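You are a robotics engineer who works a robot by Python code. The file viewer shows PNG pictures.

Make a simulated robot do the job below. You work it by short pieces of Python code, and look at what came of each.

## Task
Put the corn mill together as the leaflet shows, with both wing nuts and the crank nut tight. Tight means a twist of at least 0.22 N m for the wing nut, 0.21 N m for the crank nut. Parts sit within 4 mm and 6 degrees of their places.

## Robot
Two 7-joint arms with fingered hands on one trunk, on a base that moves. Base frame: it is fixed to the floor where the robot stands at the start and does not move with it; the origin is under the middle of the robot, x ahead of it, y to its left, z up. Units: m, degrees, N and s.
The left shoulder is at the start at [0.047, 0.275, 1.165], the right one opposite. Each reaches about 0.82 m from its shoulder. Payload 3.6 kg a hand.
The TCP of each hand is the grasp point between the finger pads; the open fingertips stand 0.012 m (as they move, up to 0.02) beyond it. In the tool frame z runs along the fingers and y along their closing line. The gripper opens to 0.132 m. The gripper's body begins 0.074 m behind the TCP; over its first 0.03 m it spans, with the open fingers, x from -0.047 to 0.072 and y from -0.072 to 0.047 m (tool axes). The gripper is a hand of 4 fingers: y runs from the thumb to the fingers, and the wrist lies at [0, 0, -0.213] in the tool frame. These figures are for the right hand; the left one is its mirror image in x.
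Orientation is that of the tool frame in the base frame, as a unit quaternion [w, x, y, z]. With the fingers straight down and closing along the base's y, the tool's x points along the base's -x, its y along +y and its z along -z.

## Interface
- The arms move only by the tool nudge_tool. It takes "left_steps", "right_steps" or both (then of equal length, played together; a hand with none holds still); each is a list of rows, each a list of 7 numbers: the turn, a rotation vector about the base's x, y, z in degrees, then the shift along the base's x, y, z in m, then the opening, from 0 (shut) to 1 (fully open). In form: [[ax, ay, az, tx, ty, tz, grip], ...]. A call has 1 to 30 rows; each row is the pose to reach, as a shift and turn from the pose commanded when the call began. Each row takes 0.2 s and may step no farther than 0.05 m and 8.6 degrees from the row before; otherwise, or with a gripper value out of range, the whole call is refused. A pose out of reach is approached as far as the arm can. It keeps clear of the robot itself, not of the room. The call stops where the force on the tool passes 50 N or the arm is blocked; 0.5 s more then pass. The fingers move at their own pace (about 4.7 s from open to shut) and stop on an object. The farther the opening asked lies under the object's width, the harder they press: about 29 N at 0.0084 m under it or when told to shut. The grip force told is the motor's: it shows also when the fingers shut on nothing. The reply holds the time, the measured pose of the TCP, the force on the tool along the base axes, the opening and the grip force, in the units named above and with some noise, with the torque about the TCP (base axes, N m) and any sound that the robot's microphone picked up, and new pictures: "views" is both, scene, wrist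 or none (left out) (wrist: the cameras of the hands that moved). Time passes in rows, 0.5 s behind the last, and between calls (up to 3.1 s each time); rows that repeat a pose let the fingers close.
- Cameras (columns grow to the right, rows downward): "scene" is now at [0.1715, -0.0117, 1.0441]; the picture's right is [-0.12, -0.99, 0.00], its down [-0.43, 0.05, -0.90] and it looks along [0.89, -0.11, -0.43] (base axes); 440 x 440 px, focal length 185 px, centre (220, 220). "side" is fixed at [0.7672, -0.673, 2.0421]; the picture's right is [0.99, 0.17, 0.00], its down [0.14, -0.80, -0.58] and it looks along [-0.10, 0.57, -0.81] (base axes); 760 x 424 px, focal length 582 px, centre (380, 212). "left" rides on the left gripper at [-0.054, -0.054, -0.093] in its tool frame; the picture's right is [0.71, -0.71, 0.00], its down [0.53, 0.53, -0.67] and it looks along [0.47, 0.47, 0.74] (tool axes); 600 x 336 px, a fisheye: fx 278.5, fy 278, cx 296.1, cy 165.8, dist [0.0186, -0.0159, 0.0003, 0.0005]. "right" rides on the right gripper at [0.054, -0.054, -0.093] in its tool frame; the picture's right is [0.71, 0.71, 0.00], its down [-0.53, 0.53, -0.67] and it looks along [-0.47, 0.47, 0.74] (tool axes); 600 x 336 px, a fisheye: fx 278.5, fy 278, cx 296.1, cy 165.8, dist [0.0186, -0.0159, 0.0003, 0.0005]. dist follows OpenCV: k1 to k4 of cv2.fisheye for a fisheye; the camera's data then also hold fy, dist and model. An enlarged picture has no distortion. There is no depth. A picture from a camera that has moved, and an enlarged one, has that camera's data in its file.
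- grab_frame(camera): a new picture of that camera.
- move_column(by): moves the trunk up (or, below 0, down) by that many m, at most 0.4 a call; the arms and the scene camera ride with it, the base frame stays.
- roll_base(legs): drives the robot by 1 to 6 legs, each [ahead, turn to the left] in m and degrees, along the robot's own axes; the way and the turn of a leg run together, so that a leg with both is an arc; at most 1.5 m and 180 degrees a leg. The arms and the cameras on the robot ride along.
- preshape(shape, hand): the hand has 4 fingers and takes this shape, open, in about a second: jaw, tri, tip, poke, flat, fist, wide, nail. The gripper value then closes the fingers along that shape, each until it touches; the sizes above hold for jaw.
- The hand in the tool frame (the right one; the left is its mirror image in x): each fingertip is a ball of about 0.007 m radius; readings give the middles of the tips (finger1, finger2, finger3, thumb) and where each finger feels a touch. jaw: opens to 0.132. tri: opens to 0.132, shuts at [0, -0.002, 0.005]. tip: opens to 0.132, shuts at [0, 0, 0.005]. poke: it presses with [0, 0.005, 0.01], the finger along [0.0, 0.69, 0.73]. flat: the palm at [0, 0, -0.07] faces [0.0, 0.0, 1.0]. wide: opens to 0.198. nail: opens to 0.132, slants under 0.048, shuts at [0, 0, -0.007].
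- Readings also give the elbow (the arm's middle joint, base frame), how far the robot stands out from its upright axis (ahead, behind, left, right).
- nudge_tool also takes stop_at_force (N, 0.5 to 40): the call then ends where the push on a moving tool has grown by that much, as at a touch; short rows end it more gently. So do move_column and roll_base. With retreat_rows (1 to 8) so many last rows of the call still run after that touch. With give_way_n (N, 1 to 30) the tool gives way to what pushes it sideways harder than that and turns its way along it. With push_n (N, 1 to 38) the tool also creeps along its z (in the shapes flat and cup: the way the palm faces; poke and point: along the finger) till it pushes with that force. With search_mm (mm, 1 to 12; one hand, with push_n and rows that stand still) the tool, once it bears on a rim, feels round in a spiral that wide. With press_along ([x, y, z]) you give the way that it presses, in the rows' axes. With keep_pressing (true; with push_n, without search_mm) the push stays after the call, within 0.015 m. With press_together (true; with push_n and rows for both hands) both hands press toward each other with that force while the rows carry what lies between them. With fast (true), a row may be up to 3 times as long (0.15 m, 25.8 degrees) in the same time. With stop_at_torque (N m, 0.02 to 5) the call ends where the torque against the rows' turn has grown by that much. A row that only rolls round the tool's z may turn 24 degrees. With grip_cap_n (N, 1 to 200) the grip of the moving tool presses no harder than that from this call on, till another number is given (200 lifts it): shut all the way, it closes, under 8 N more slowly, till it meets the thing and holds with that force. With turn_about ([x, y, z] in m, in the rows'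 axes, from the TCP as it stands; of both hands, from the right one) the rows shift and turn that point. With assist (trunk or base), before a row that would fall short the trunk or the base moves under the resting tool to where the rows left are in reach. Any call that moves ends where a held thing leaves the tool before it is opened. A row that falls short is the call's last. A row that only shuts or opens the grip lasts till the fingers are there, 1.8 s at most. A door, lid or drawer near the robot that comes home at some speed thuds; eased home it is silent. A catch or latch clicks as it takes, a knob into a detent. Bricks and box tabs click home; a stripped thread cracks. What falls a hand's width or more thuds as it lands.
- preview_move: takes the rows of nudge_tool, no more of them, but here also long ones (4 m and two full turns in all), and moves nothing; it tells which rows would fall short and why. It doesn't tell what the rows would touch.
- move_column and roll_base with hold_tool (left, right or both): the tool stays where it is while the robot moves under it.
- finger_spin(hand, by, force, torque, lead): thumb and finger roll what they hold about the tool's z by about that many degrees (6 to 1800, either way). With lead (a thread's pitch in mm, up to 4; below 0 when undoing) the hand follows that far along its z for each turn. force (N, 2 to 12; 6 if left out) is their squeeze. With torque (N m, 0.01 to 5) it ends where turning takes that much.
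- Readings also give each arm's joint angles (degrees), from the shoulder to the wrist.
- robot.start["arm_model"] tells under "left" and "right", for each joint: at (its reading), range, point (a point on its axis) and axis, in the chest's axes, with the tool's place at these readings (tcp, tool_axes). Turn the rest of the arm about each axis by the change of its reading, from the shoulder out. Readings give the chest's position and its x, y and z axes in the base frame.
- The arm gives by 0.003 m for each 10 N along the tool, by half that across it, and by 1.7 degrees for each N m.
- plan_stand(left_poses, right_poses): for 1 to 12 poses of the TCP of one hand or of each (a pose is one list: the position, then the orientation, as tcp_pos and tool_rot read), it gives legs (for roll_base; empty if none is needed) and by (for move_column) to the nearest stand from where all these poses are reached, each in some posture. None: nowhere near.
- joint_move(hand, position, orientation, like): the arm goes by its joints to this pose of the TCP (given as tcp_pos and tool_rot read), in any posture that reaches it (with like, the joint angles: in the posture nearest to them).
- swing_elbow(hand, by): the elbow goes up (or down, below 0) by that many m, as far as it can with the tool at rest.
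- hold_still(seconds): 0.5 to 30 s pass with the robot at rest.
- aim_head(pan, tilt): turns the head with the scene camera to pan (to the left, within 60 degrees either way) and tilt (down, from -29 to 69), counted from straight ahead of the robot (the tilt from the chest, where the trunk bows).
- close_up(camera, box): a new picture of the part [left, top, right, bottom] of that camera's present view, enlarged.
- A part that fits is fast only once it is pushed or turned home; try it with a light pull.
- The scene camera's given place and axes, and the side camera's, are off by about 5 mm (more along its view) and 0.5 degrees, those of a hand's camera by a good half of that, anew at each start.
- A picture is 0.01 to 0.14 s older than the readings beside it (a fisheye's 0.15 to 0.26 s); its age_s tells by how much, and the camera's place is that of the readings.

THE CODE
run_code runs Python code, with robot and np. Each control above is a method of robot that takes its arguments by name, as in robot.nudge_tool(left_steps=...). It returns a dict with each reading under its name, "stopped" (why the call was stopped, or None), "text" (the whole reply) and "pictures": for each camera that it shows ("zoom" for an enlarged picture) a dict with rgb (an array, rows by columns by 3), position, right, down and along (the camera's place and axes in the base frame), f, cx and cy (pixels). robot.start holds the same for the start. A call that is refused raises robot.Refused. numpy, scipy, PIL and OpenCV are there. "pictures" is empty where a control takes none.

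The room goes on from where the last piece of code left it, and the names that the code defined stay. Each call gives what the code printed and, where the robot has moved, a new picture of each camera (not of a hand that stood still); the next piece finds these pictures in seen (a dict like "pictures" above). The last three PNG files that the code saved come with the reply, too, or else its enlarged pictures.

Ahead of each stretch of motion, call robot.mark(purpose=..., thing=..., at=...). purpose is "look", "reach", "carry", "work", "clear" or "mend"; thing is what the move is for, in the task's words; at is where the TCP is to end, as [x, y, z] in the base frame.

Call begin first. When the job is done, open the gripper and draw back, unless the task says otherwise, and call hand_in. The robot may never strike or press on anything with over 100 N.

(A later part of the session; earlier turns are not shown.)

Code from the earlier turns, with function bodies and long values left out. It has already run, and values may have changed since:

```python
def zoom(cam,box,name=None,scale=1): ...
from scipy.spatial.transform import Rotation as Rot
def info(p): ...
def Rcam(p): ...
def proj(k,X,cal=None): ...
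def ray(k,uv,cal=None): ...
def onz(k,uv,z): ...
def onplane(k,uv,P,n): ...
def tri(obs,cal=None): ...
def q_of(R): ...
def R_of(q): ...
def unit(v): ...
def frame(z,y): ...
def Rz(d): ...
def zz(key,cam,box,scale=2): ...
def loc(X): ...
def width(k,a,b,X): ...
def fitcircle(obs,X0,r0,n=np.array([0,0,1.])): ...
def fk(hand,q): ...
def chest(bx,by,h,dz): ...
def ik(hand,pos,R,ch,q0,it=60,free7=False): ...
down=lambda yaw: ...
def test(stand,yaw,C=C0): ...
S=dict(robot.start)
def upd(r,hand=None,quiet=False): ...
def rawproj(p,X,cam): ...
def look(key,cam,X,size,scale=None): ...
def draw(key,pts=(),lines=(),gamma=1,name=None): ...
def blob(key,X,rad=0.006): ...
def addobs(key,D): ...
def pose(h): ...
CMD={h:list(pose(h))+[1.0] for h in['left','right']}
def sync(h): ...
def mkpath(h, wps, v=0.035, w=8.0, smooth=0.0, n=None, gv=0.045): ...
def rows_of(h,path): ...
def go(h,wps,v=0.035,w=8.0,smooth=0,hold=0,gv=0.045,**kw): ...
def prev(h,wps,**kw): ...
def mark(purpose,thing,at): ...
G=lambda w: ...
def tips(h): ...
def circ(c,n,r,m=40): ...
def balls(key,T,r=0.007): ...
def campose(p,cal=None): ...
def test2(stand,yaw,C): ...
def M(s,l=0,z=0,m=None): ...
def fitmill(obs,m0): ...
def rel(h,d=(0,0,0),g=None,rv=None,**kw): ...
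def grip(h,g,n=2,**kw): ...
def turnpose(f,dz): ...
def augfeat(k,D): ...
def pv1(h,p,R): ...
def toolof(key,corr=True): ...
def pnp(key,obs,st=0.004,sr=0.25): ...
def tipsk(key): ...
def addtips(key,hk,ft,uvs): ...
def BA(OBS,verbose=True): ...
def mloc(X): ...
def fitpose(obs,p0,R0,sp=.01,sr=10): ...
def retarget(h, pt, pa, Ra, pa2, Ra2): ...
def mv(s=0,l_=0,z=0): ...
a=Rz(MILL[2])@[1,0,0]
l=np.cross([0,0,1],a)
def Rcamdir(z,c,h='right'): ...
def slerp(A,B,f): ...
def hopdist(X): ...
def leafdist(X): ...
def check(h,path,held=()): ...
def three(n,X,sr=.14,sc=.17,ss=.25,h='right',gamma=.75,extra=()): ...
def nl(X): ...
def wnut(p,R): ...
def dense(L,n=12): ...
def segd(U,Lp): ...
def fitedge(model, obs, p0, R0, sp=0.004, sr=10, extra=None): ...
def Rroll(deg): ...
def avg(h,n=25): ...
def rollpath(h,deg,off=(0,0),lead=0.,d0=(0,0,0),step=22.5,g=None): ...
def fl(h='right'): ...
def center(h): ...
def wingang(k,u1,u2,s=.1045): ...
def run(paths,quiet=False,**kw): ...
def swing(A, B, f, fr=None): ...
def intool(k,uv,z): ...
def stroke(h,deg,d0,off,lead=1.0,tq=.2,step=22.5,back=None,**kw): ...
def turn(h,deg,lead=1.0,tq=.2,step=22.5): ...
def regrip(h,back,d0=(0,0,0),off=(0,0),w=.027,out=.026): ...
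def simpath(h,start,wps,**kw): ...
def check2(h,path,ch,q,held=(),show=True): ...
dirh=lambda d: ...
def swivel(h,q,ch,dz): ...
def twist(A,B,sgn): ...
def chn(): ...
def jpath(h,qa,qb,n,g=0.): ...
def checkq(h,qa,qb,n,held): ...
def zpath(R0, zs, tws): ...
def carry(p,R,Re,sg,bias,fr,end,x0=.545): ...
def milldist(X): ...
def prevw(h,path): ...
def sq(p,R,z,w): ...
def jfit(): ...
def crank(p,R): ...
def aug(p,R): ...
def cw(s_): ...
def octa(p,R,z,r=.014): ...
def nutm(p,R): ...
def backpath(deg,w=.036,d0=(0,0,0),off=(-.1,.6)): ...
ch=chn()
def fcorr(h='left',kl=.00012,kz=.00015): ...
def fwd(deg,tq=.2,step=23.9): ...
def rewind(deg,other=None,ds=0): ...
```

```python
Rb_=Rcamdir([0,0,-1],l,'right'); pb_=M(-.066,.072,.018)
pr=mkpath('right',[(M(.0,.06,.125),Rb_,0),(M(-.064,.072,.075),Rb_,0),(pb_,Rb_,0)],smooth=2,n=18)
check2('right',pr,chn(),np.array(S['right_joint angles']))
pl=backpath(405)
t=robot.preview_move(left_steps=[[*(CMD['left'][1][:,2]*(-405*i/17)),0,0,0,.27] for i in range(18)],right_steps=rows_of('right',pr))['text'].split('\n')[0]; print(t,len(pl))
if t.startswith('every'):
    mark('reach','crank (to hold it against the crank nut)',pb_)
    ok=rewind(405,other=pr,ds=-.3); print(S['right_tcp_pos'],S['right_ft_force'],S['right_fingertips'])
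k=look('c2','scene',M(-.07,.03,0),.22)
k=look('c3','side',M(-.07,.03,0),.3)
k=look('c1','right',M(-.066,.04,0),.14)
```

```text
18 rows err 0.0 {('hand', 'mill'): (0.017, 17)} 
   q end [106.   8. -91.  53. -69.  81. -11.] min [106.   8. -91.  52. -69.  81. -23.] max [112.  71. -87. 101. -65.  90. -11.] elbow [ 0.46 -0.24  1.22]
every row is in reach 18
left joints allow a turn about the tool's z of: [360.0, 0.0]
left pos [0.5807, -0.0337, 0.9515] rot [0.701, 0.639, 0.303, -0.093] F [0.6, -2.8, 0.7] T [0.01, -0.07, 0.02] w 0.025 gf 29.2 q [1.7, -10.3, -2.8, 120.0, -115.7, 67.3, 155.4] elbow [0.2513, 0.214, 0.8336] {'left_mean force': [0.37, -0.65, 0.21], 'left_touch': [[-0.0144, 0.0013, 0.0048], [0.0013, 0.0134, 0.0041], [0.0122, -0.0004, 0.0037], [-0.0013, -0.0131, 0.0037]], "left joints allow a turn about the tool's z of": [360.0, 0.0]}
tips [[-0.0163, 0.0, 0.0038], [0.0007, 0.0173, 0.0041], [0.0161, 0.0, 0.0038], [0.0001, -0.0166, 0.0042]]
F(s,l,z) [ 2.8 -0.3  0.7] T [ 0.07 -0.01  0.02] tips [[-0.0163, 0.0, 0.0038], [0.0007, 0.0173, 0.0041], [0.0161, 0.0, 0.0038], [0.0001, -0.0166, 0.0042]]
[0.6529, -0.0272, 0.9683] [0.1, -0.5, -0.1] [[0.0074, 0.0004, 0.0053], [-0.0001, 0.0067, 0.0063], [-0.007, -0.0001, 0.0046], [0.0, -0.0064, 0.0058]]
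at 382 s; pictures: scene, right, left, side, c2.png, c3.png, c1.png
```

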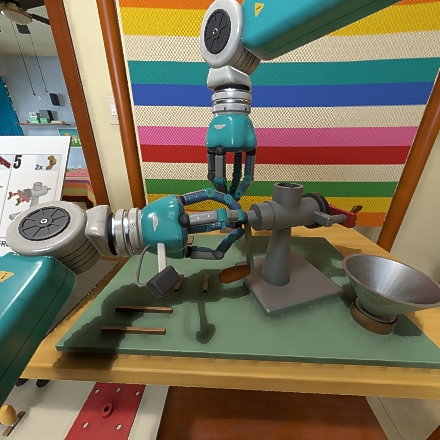

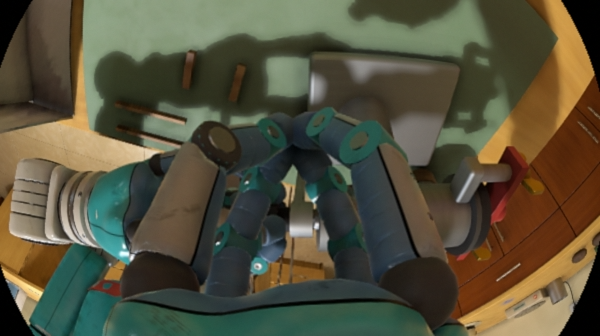

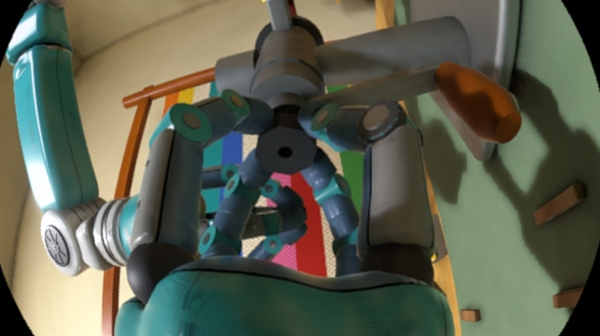

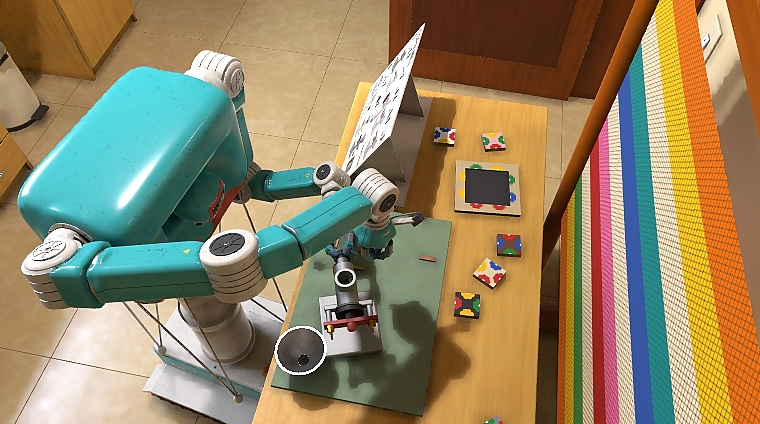

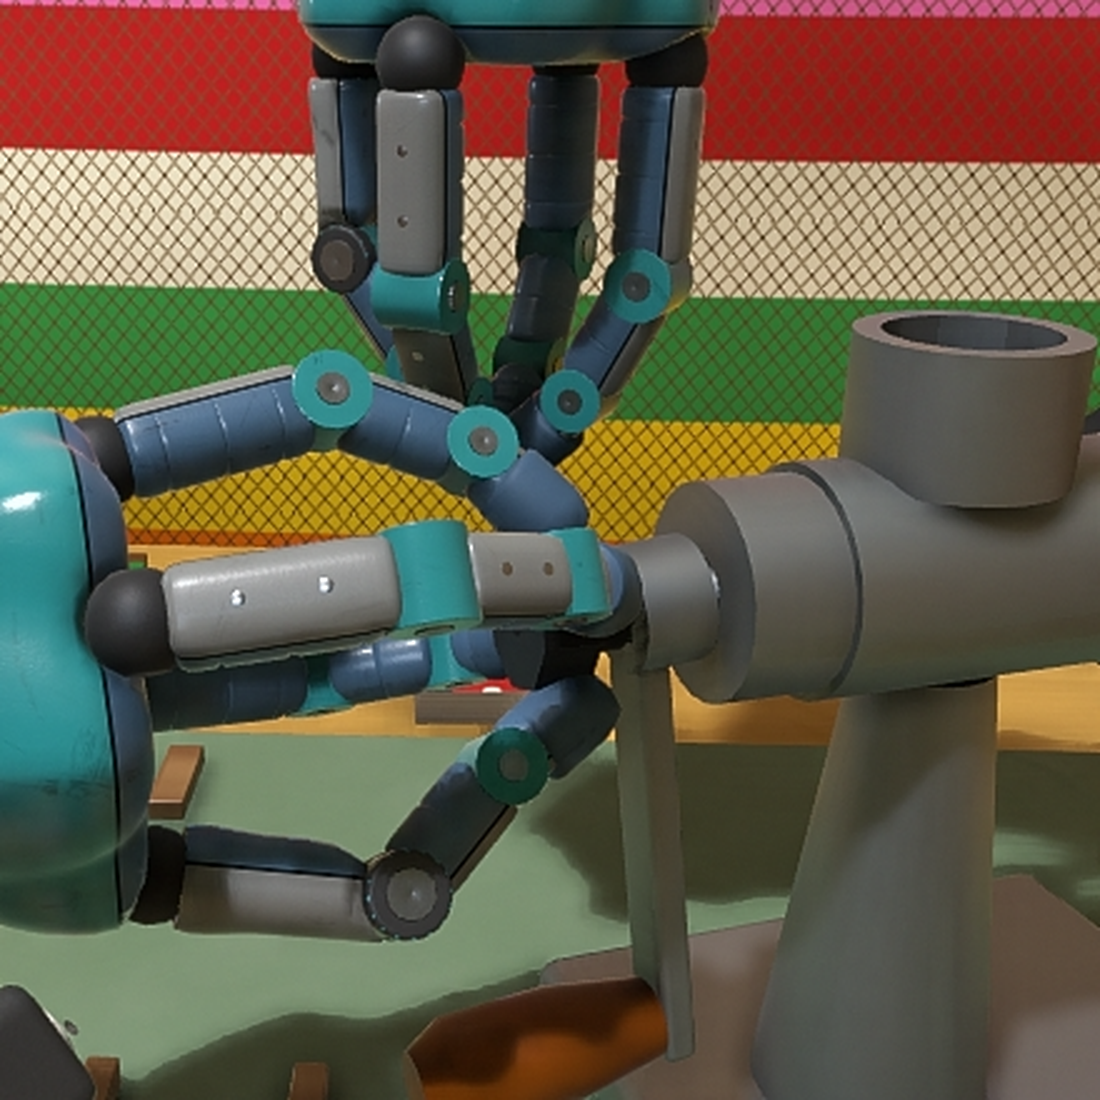

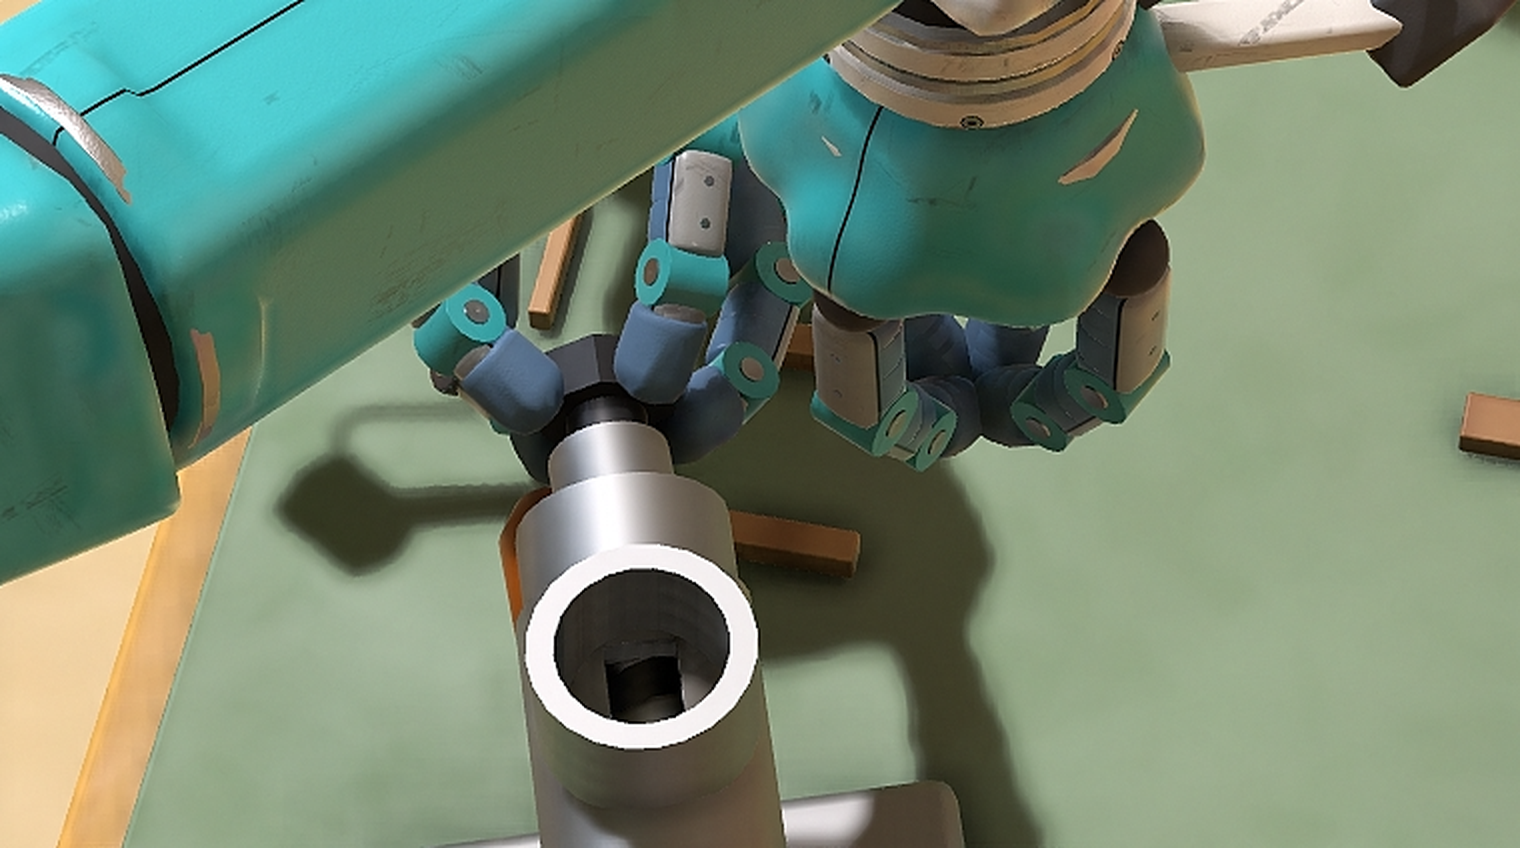

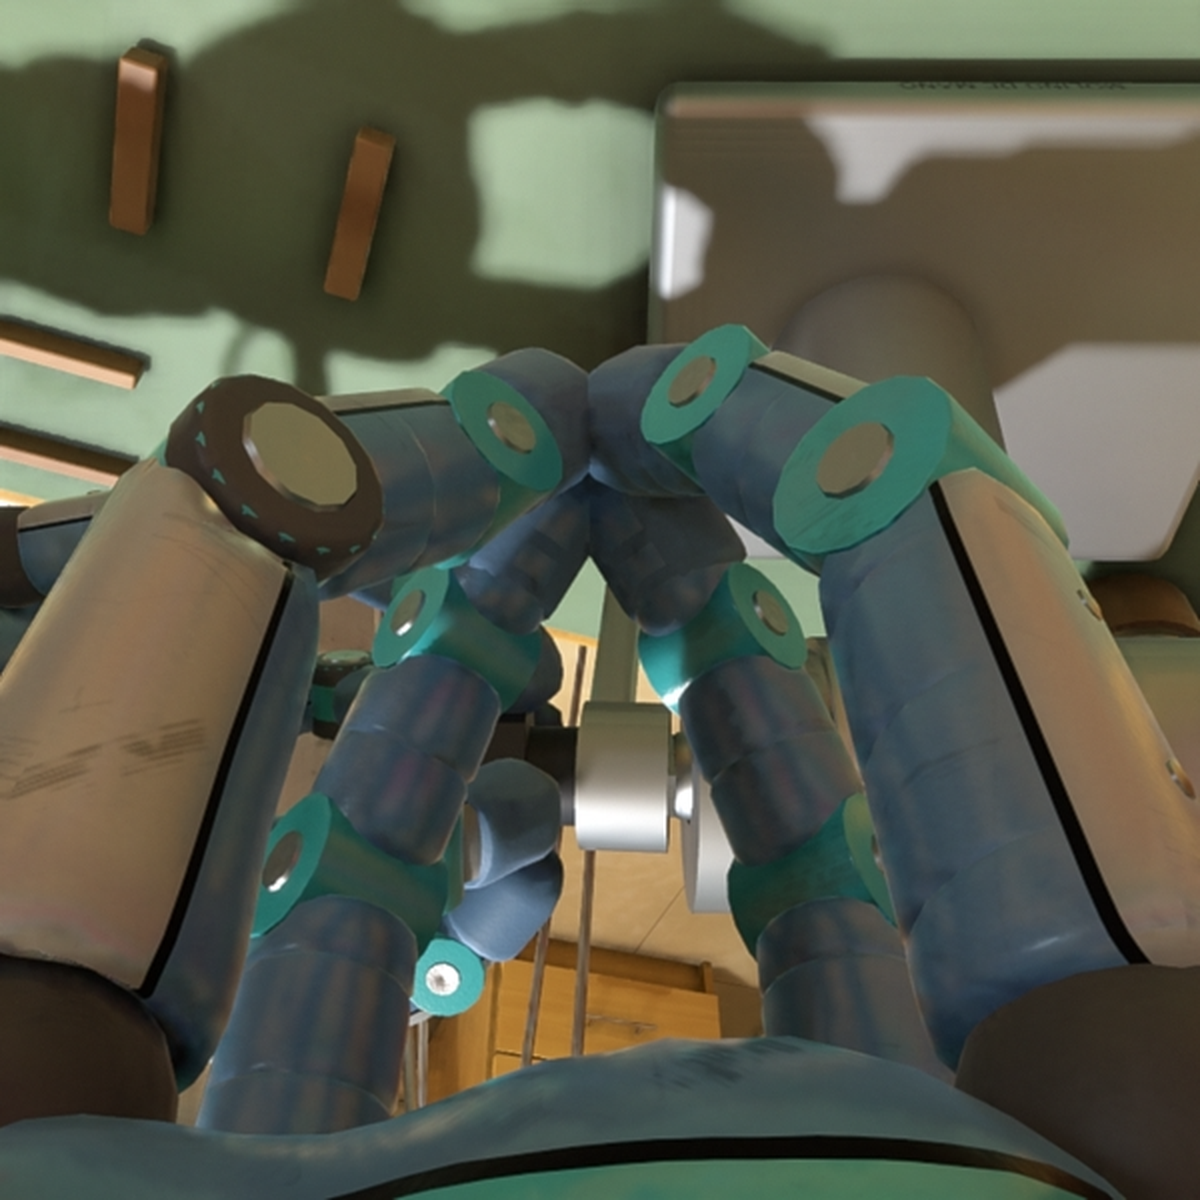

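```python
print(mloc(onz('c3',(975,392),pb_[2]-.005)))
pt,Rt_=toolof('c1'); print(mloc(pt))
for uv in[(578,780),(668,780),(596,690),(636,690),(682,850)]: print(uv,mloc(onplane('c1',uv,M(0,.004,0),l)))
print('tips',mloc(onz('c1',(590,478),pt[2]-.005)))
k=look('c1','right',M(-.066,0,0),.05)
```

```text
[-64.4  71.8  13. ]
[-67.4  69.9  18.2]
(578, 780) [-69.5   4.    5. ]
(668, 780) [-55.5   4.    4.9]
(596, 690) [-66.8   4.  -13.5]
(636, 690) [-60.    4.  -13.6]
(682, 850) [-53.9   4.   17.6]
tips [-67.3  69.4  13.2]
at 382 s; pictures: c1.png
```

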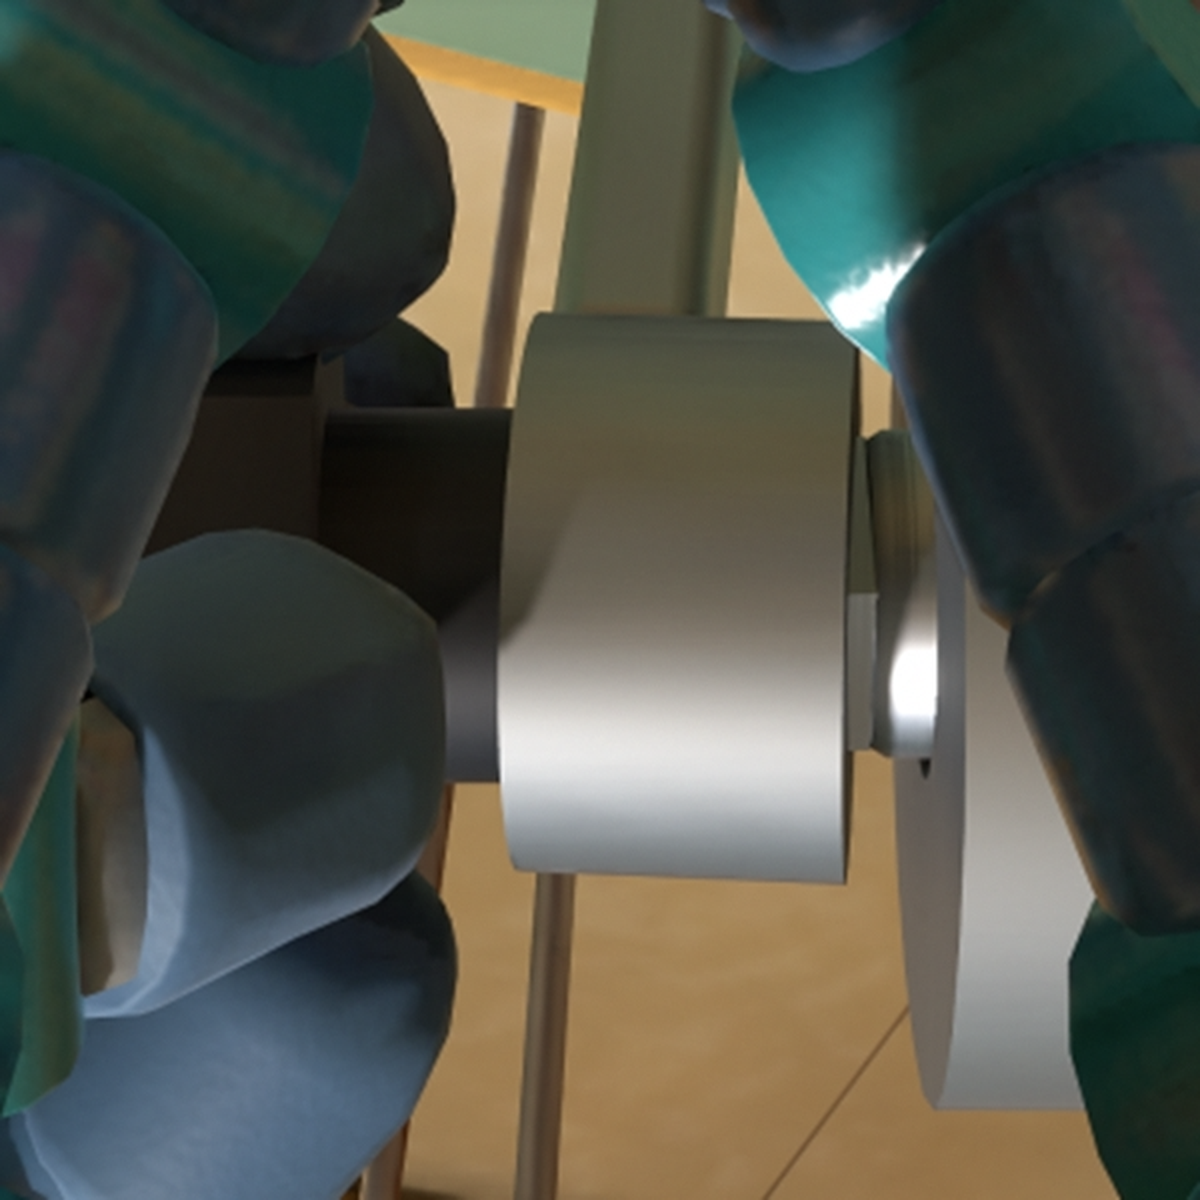

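```python
mark('work','crank nut',CMD['left'][0]+a*.001)
pl=rollpath('left',405,off=center('left')*.6,lead=1.0,d0=fcorr(),step=23.9)
p,R,g=CMD['right']; pr=[(p+a*.002,R,0),(p+a*.004,R,0)]
r=run({'left':pl,'right':pr},stop_at_torque=.2); fl('left'); fl('right')
k=look('c2','scene',M(-.07,.03,0),.22)
k=look('c3','side',M(-.07,.03,0),.3)
k=look('c1','right',M(-.066,0,0),.05)
```

```text
left joints allow a turn about the tool's z of: [10.0, -340.0] | right joints allow a turn about the tool's z of: [170.0, -160.0]
left pos [0.5812, -0.0355, 0.951] rot [0.684, 0.705, 0.034, 0.184] F [0.7, -1.6, 0.7] T [-0.01, -0.01, 0.01] w 0.0256 gf 29.1 q [27.0, 46.5, -50.2, 121.3, -165.0, 6.3, -158.8] elbow [0.4202, 0.442, 0.9465] {'left_touch': [[-0.0127, 0.0012, 0.0033], [0.001, 0.0133, 0.0044], [0.0137, -0.0011, 0.0044], [-0.0007, -0.0126, 0.0038]], "left joints allow a turn about the tool's z of": [10.0, -340.0]}
right pos [0.6555, -0.0314, 0.9692] rot [0.001, 0.973, -0.231, 0.0] F [-0.8, 0.2, -0.5] T [-0.02, -0.01, 0.02] w 0.0007 gf 2.8 q [105.9, 9.4, -89.5, 54.2, -70.0, 81.7, -11.1] elbow [0.4575, -0.2417, 1.2181] {"right joints allow a turn about the tool's z of": [170.0, -160.0]}
F(s,l,z) [1.7 0.2 0.7] T [ 0.01 -0.01  0.01] tips [[-0.0163, 0.0, 0.0038], [0.0007, 0.0173, 0.0041], [0.0161, 0.0, 0.0038], [0.0001, -0.0166, 0.0042]]
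F(s,l,z) [-0.4 -0.7 -0.5] T [ 0.   -0.02  0.02] tips [[0.0074, 0.0004, 0.0053], [-0.0001, 0.0067, 0.0063], [-0.007, -0.0001, 0.0046], [-0.0003, -0.0067, 0.0044]]
at 386 s; pictures: scene, right, left, side, c2.png, c3.png, c1.png
```

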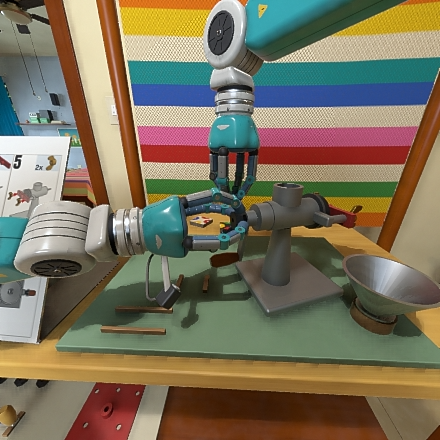

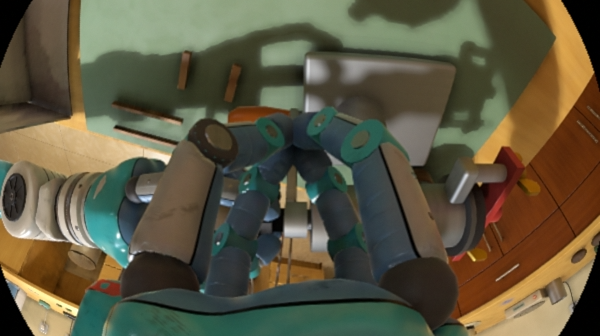

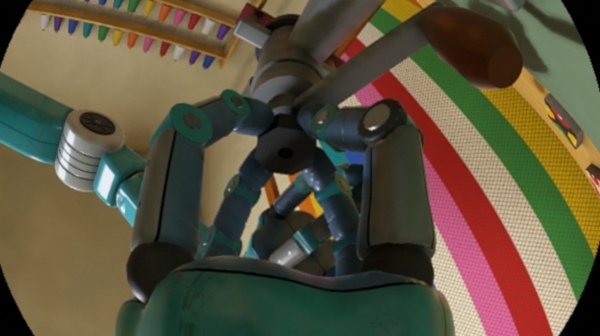

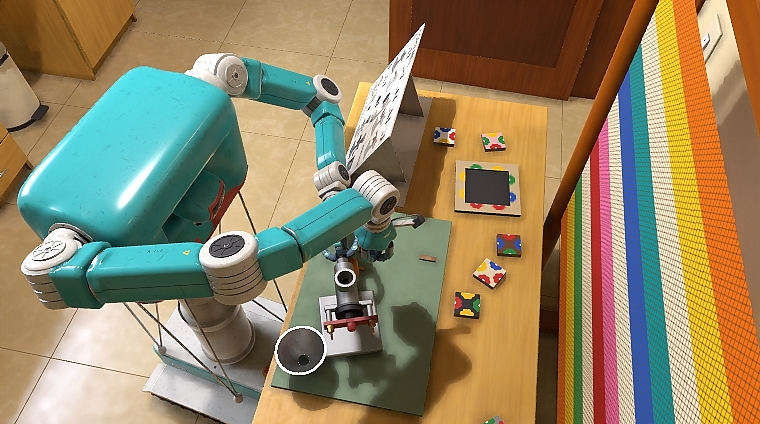

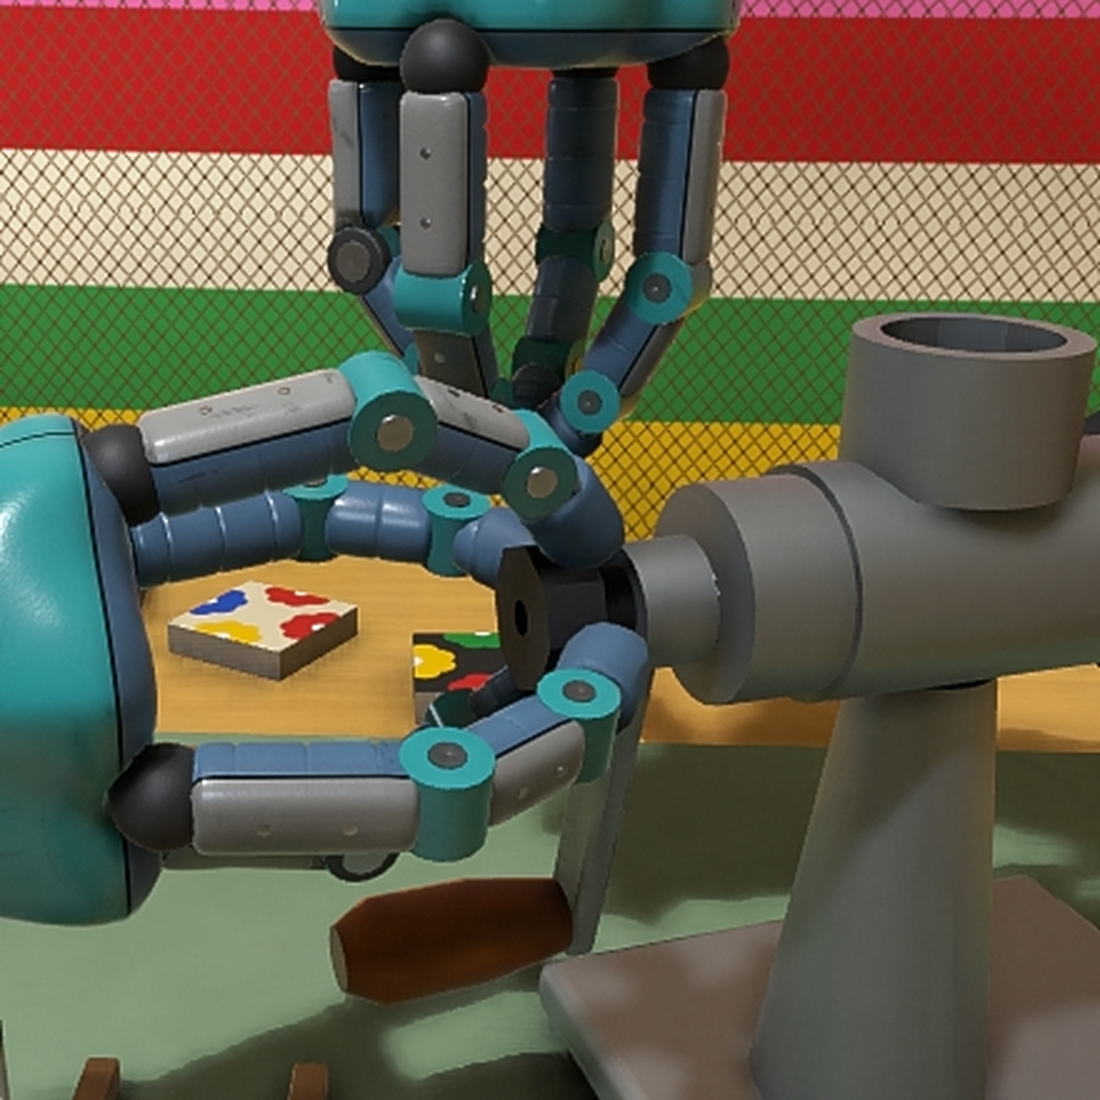

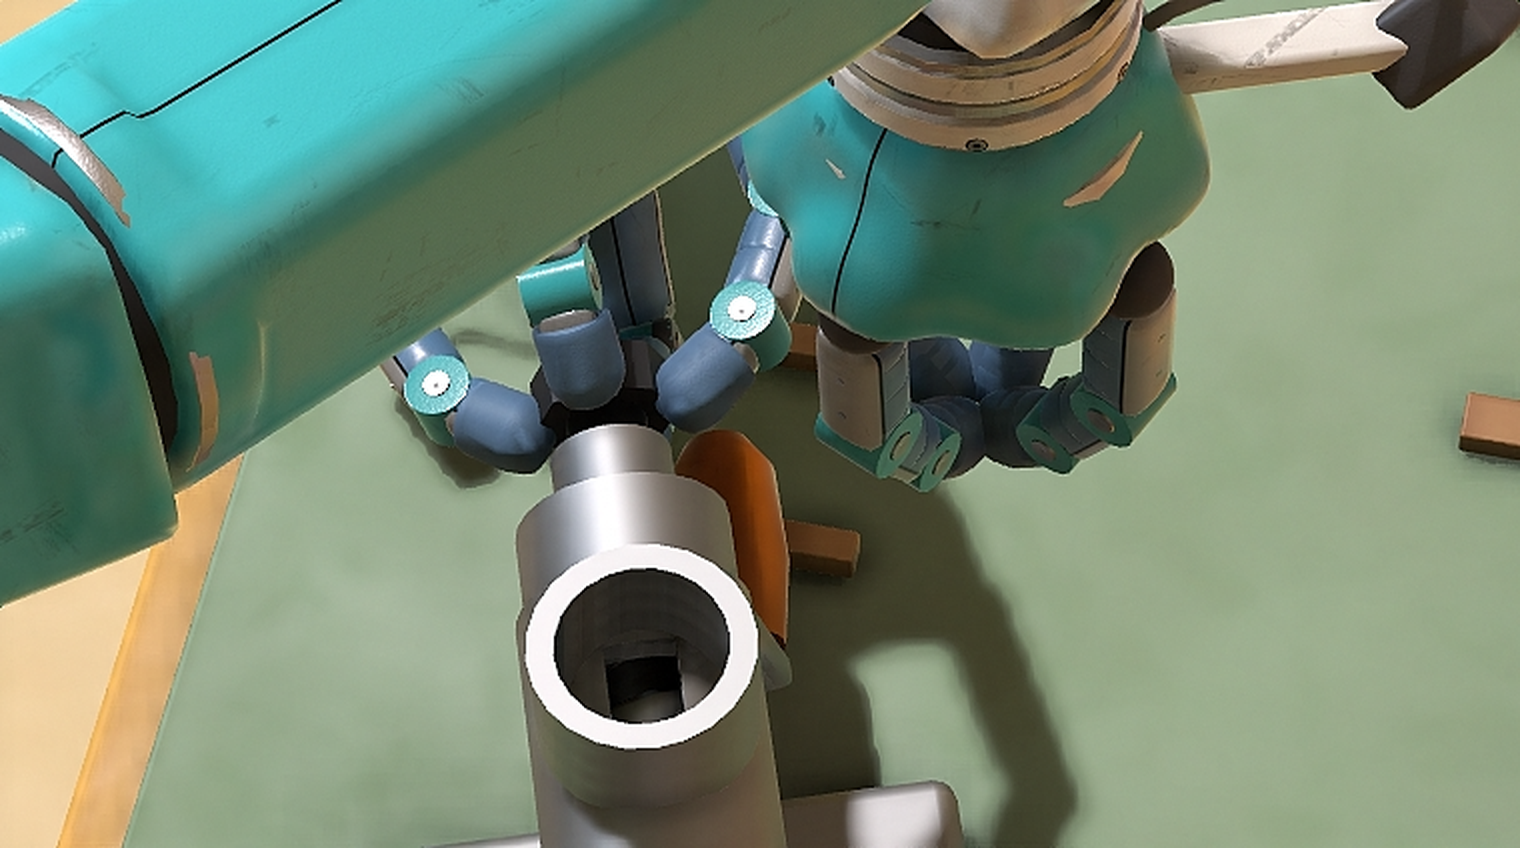

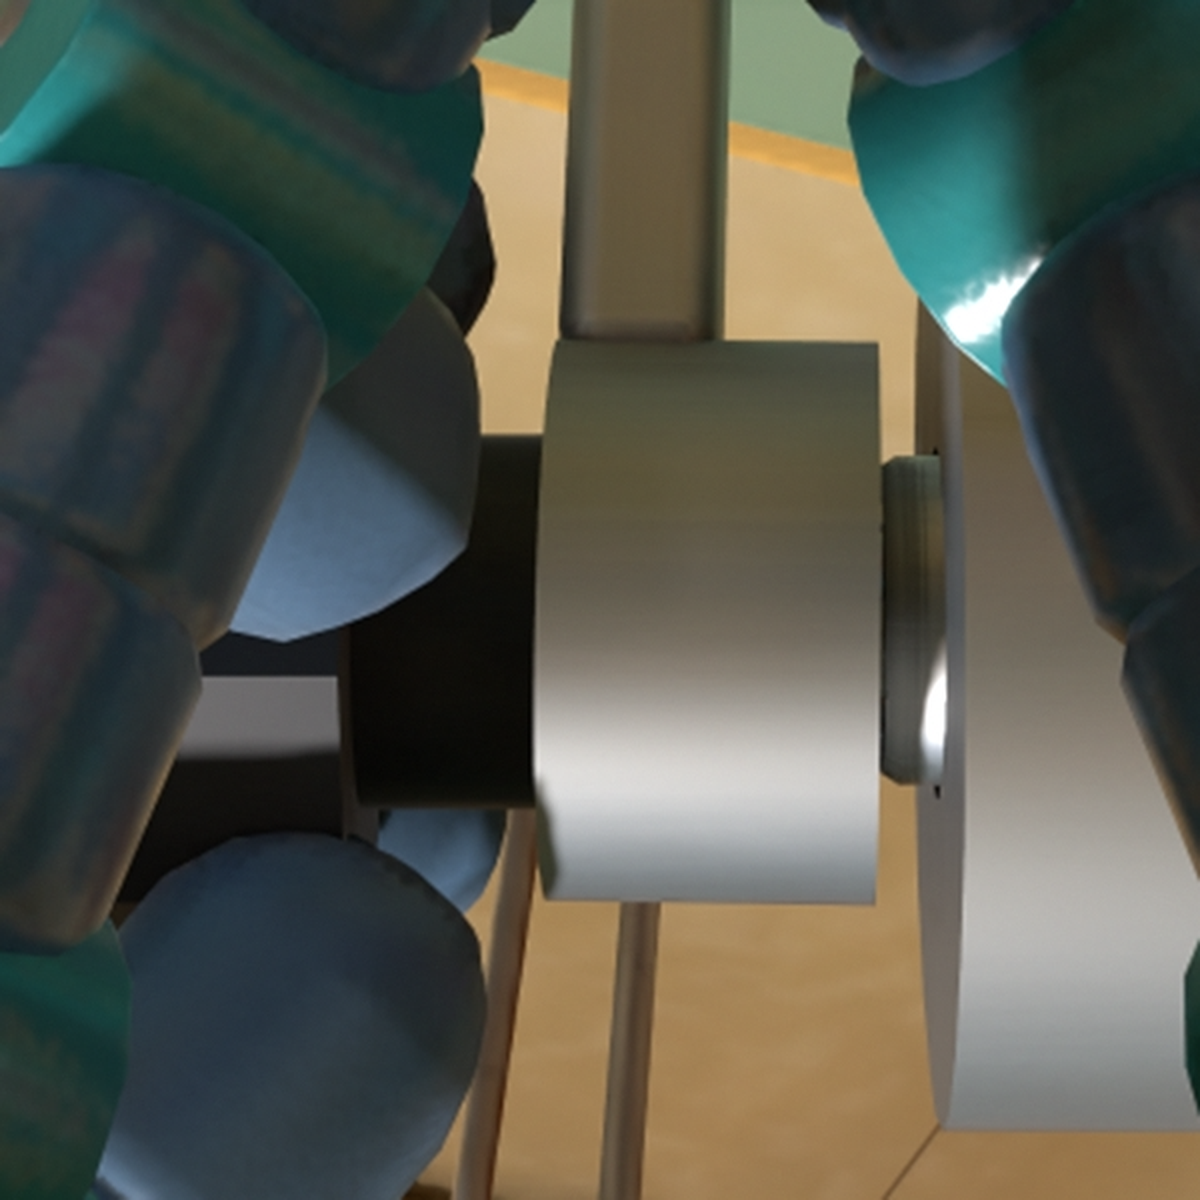

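```python
mark('work','crank nut',CMD['left'][0])
if rewind(360,ds=-.4):
    k=look('c3','left',M(-.08,0,0),.06)
    r=run({'left':rollpath('left',330,off=center('left')*.6,lead=.5,d0=fcorr(),step=11)},stop_at_torque=.14); fl('left'); fl('right')
k=look('c2','scene',M(-.07,.03,0),.22)
k=look('c1','side',M(-.07,.03,0),.3)
```

```text
left joints allow a turn about the tool's z of: [360.0, -10.0]
left pos [0.5822, -0.0349, 0.9515] rot [0.683, 0.707, 0.036, 0.183] F [0.0, -2.2, -0.1] T [-0.01, -0.04, -0.05] w 0.0232 gf 29.0 q [2.0, -8.6, -4.1, 119.9, -115.5, 65.5, 111.6] elbow [0.2559, 0.221, 0.8306] {'left_mean force': [0.11, -0.55, -0.22], 'left_touch': [[-0.0134, 0.0, 0.0039], [0.0, 0.0135, 0.0044], [0.0129, -0.0006, 0.0036], [-0.0005, -0.0136, 0.0043]], "left joints allow a turn about the tool's z of": [360.0, -10.0]}
tips [[-0.0166, -0.0005, 0.0042], [-0.0004, 0.0176, 0.0048], [0.0157, 0.0005, 0.003], [-0.0001, -0.0164, 0.0044]]
F(s,l,z) [ 2.1 -0.7 -0.1] T [ 0.03 -0.02 -0.05] tips [[-0.0166, -0.0005, 0.0042], [-0.0004, 0.0176, 0.0048], [0.0157, 0.0005, 0.003], [-0.0001, -0.0164, 0.0044]]
left joints allow a turn about the tool's z of: [70.0, -300.0] | stopped in row 29 (left hand): the torque grew by the amount asked; the commanded pose is now the measured one
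left pos [0.5813, -0.0362, 0.9507] rot [0.681, 0.589, 0.39, -0.191] F [1.2, -2.6, 0.6] T [-0.03, 0.06, 0.03] w 0.0238 gf 29.2 q [23.9, 43.6, -46.1, 121.0, -137.2, 8.4, -127.4] elbow [0.4104, 0.4342, 0.9314] {'left_touch': [[-0.0134, -0.0011, 0.0032], [-0.0001, 0.0131, 0.004], [0.0129, -0.0001, 0.0035], [-0.0004, -0.0136, 0.0037]], "left joints allow a turn about the tool's z of": [70.0, -300.0]}
STOPPED: stopped in row 29 (left hand): the torque grew by the amount asked; the commanded pose is now the measured one
F(s,l,z) [2.8 0.3 0.6] T [-0.07 -0.01  0.03] tips [[-0.0166, -0.0005, 0.0042], [-0.0004, 0.0176, 0.0048], [0.0157, 0.0005, 0.003], [-0.0001, -0.0164, 0.0044]]
F(s,l,z) [-0.1  0.8  0.2] T [ 0.01 -0.   -0.01] tips [[0.0084, 0.0, 0.0048], [-0.0003, 0.0052, 0.0046], [-0.0085, 0.0007, 0.0038], [0.0007, -0.0071, 0.0048]]
at 399 s; pictures: scene, left, side, c3.png, c2.png, c1.png
```

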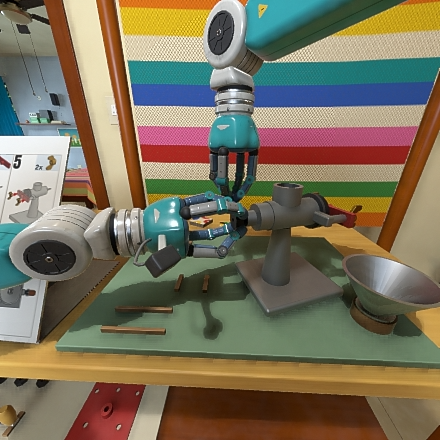

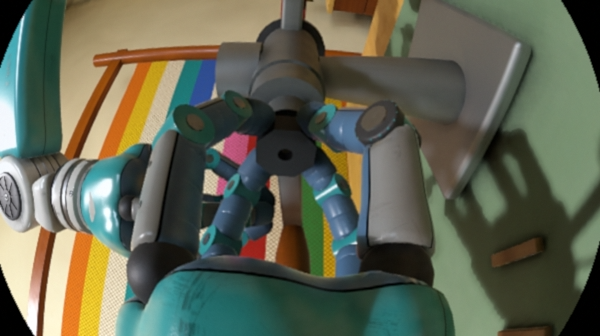

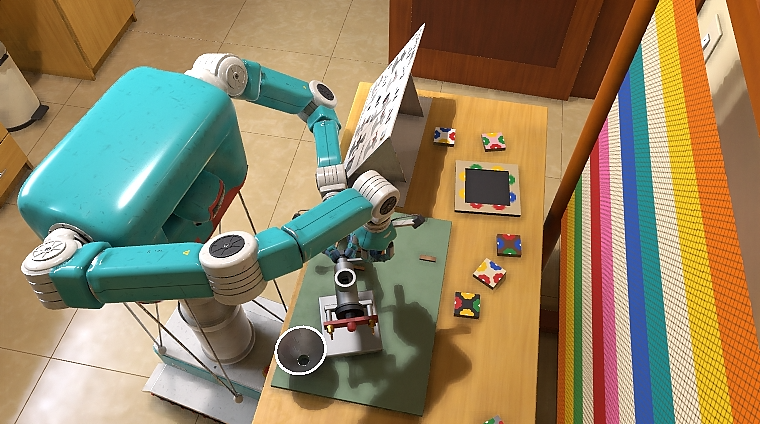

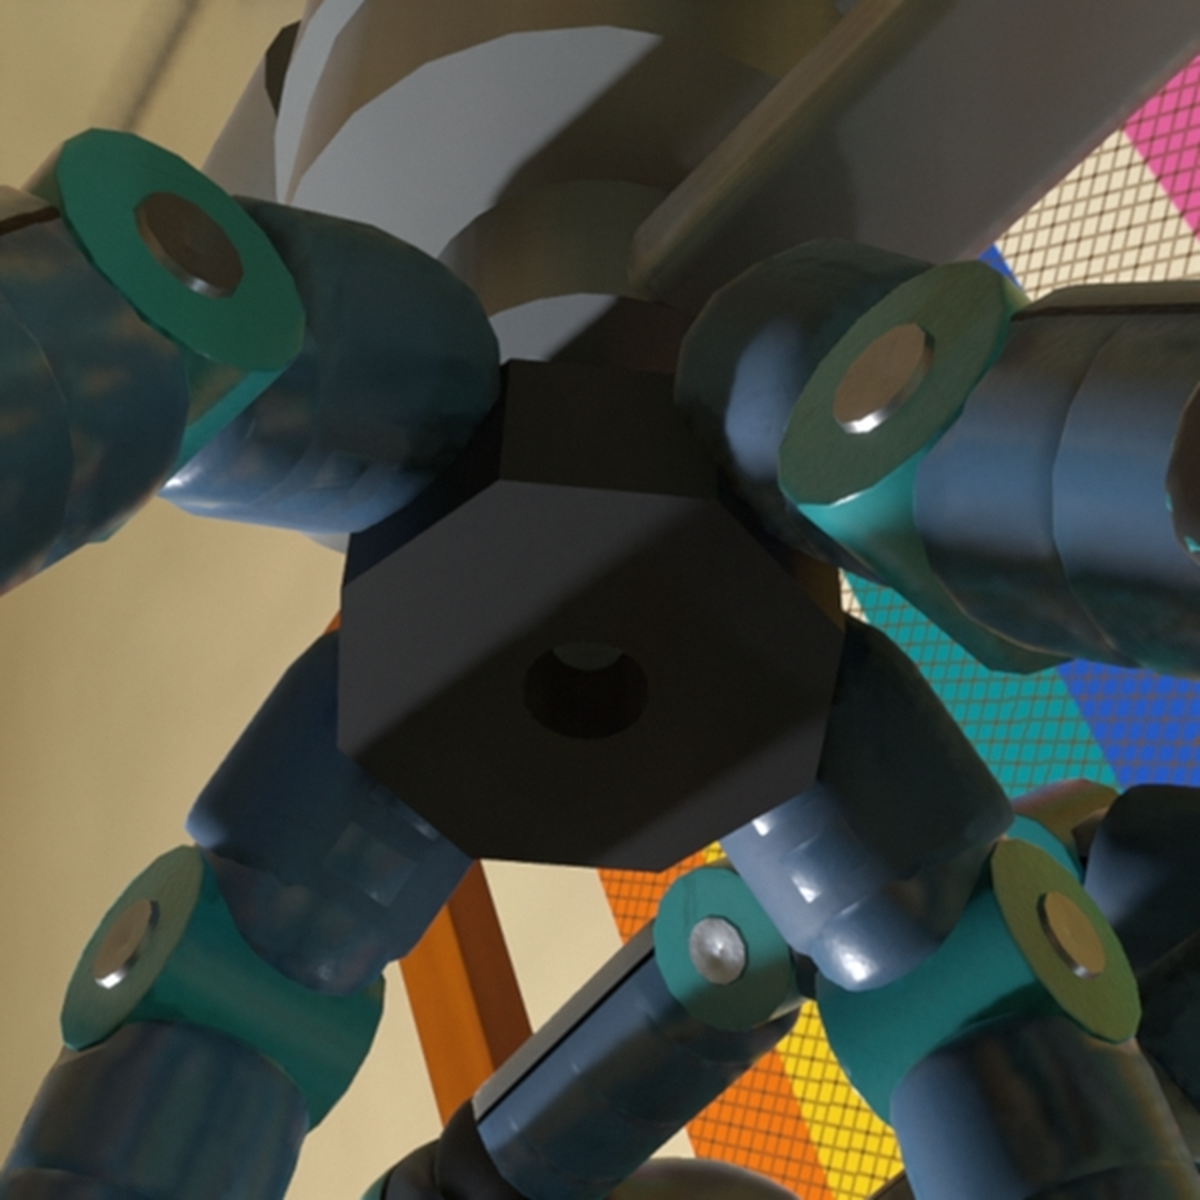

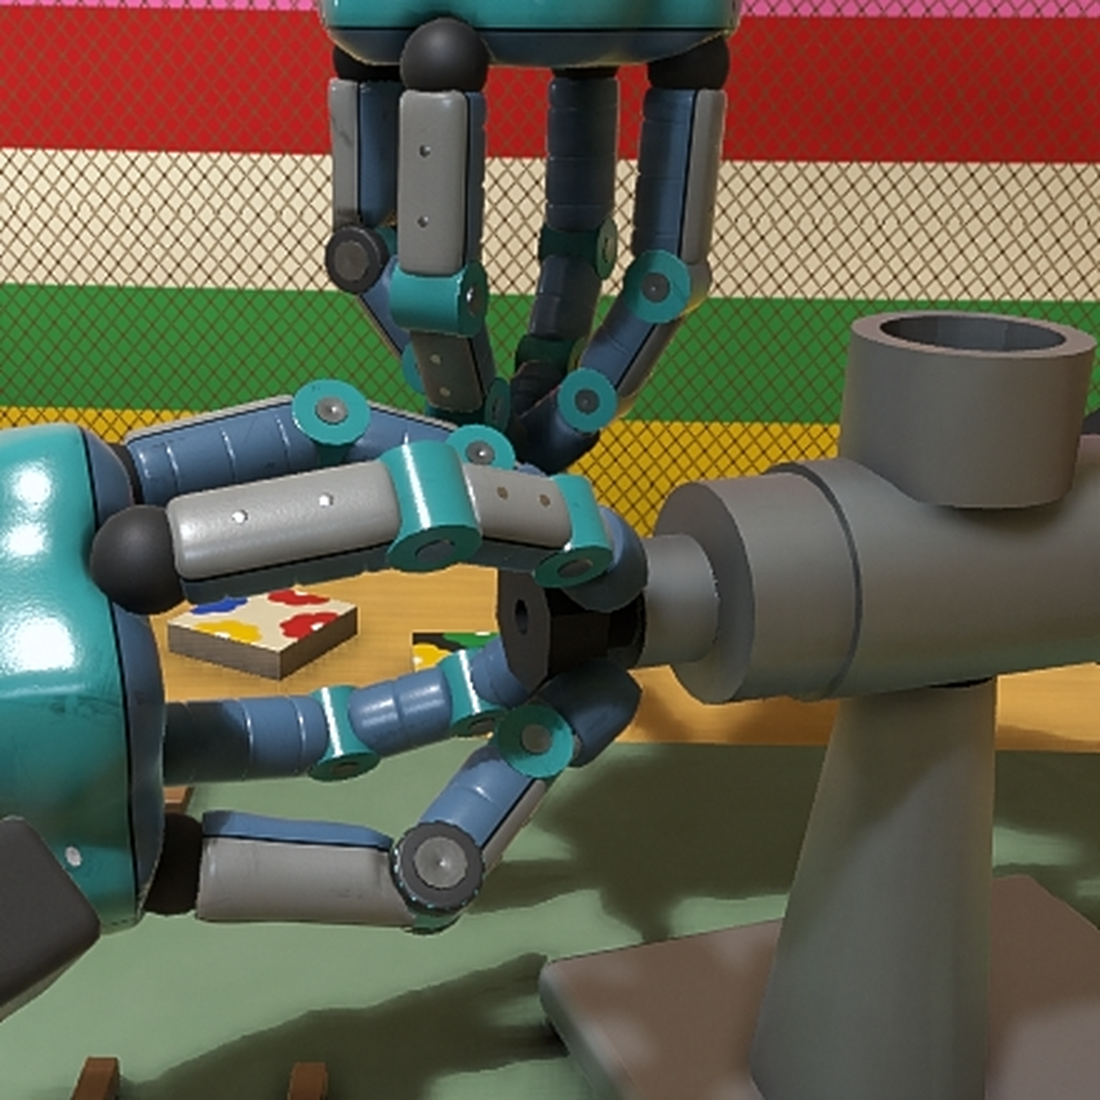

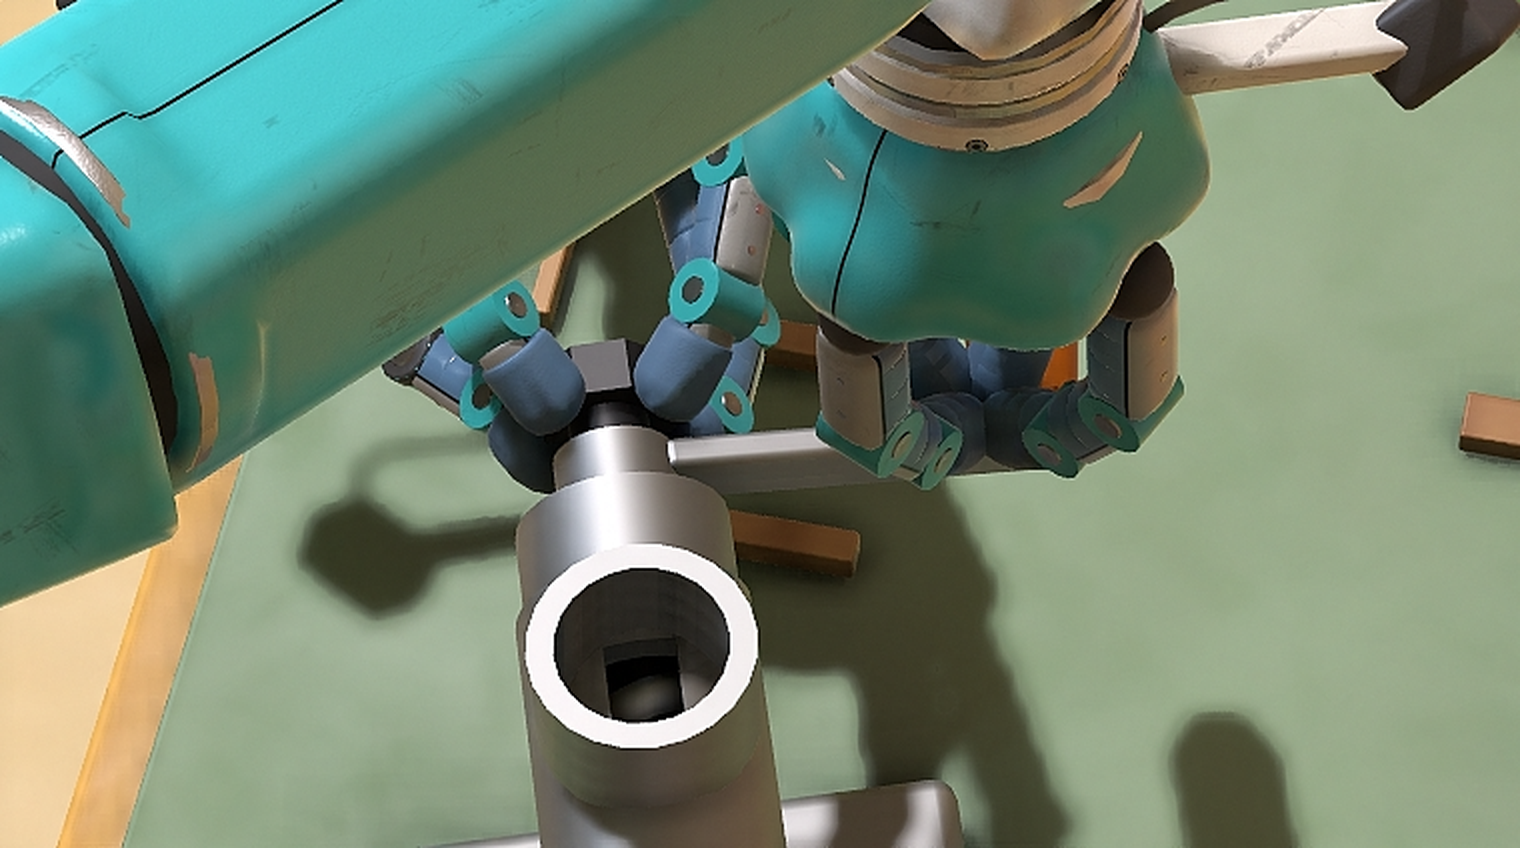

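```python
R_before=CMD['left'][1].copy()
r=run({'left':rollpath('left',57,off=center('left')*.6,lead=1,d0=fcorr(),step=3)},stop_at_torque=.28); fl('left'); fl('right')
print('turned',np.degrees(Rot.from_matrix(CMD['left'][1]@R_before.T).as_rotvec())@a, [x for x in r['text'].split('\n') if 'sound' in x or 'hear' in x])
k=look('c3','left',M(-.08,0,0),.06)
k=look('c1','side',M(-.07,.03,0),.3)
```

```text
left joints allow a turn about the tool's z of: [40.0, -310.0] | stopped in row 10 (left hand): the torque grew by the amount asked; the commanded pose is now the measured one
left pos [0.5815, -0.0365, 0.9506] rot [0.705, 0.661, 0.254, -0.038] F [0.7, 0.3, 0.5] T [-0.11, 0.33, 0.0] w 0.0235 gf 28.9 q [25.7, 44.9, -48.2, 121.0, -149.3, 7.4, -139.2] elbow [0.4181, 0.4368, 0.9378] {'left_touch': [[-0.0129, 0.0007, 0.0037], [0.0004, 0.0135, 0.0047], [0.0132, 0.0007, 0.0038], [-0.0007, -0.0132, 0.0041]], "left joints allow a turn about the tool's z of": [40.0, -310.0]}
STOPPED: stopped in row 10 (left hand): the torque grew by the amount asked; the commanded pose is now the measured one
F(s,l,z) [-0.1  0.8  0.5] T [-0.35 -0.    0.  ] tips [[-0.0157, -0.0006, 0.0047], [-0.0004, 0.0176, 0.0048], [0.0157, 0.0005, 0.003], [-0.0001, -0.0164, 0.0044]]
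F(s,l,z) [-0.5  0.8  4. ] T [0.03 0.01 0.01] tips [[0.0077, 0.0001, 0.0076], [-0.0002, 0.007, 0.0071], [-0.0068, 0.0005, 0.0073], [0.0006, -0.0058, 0.0068]]
turned 25.072354071190144 []
at 403 s; pictures: scene, right, left, side, c3.png, c1.png
```

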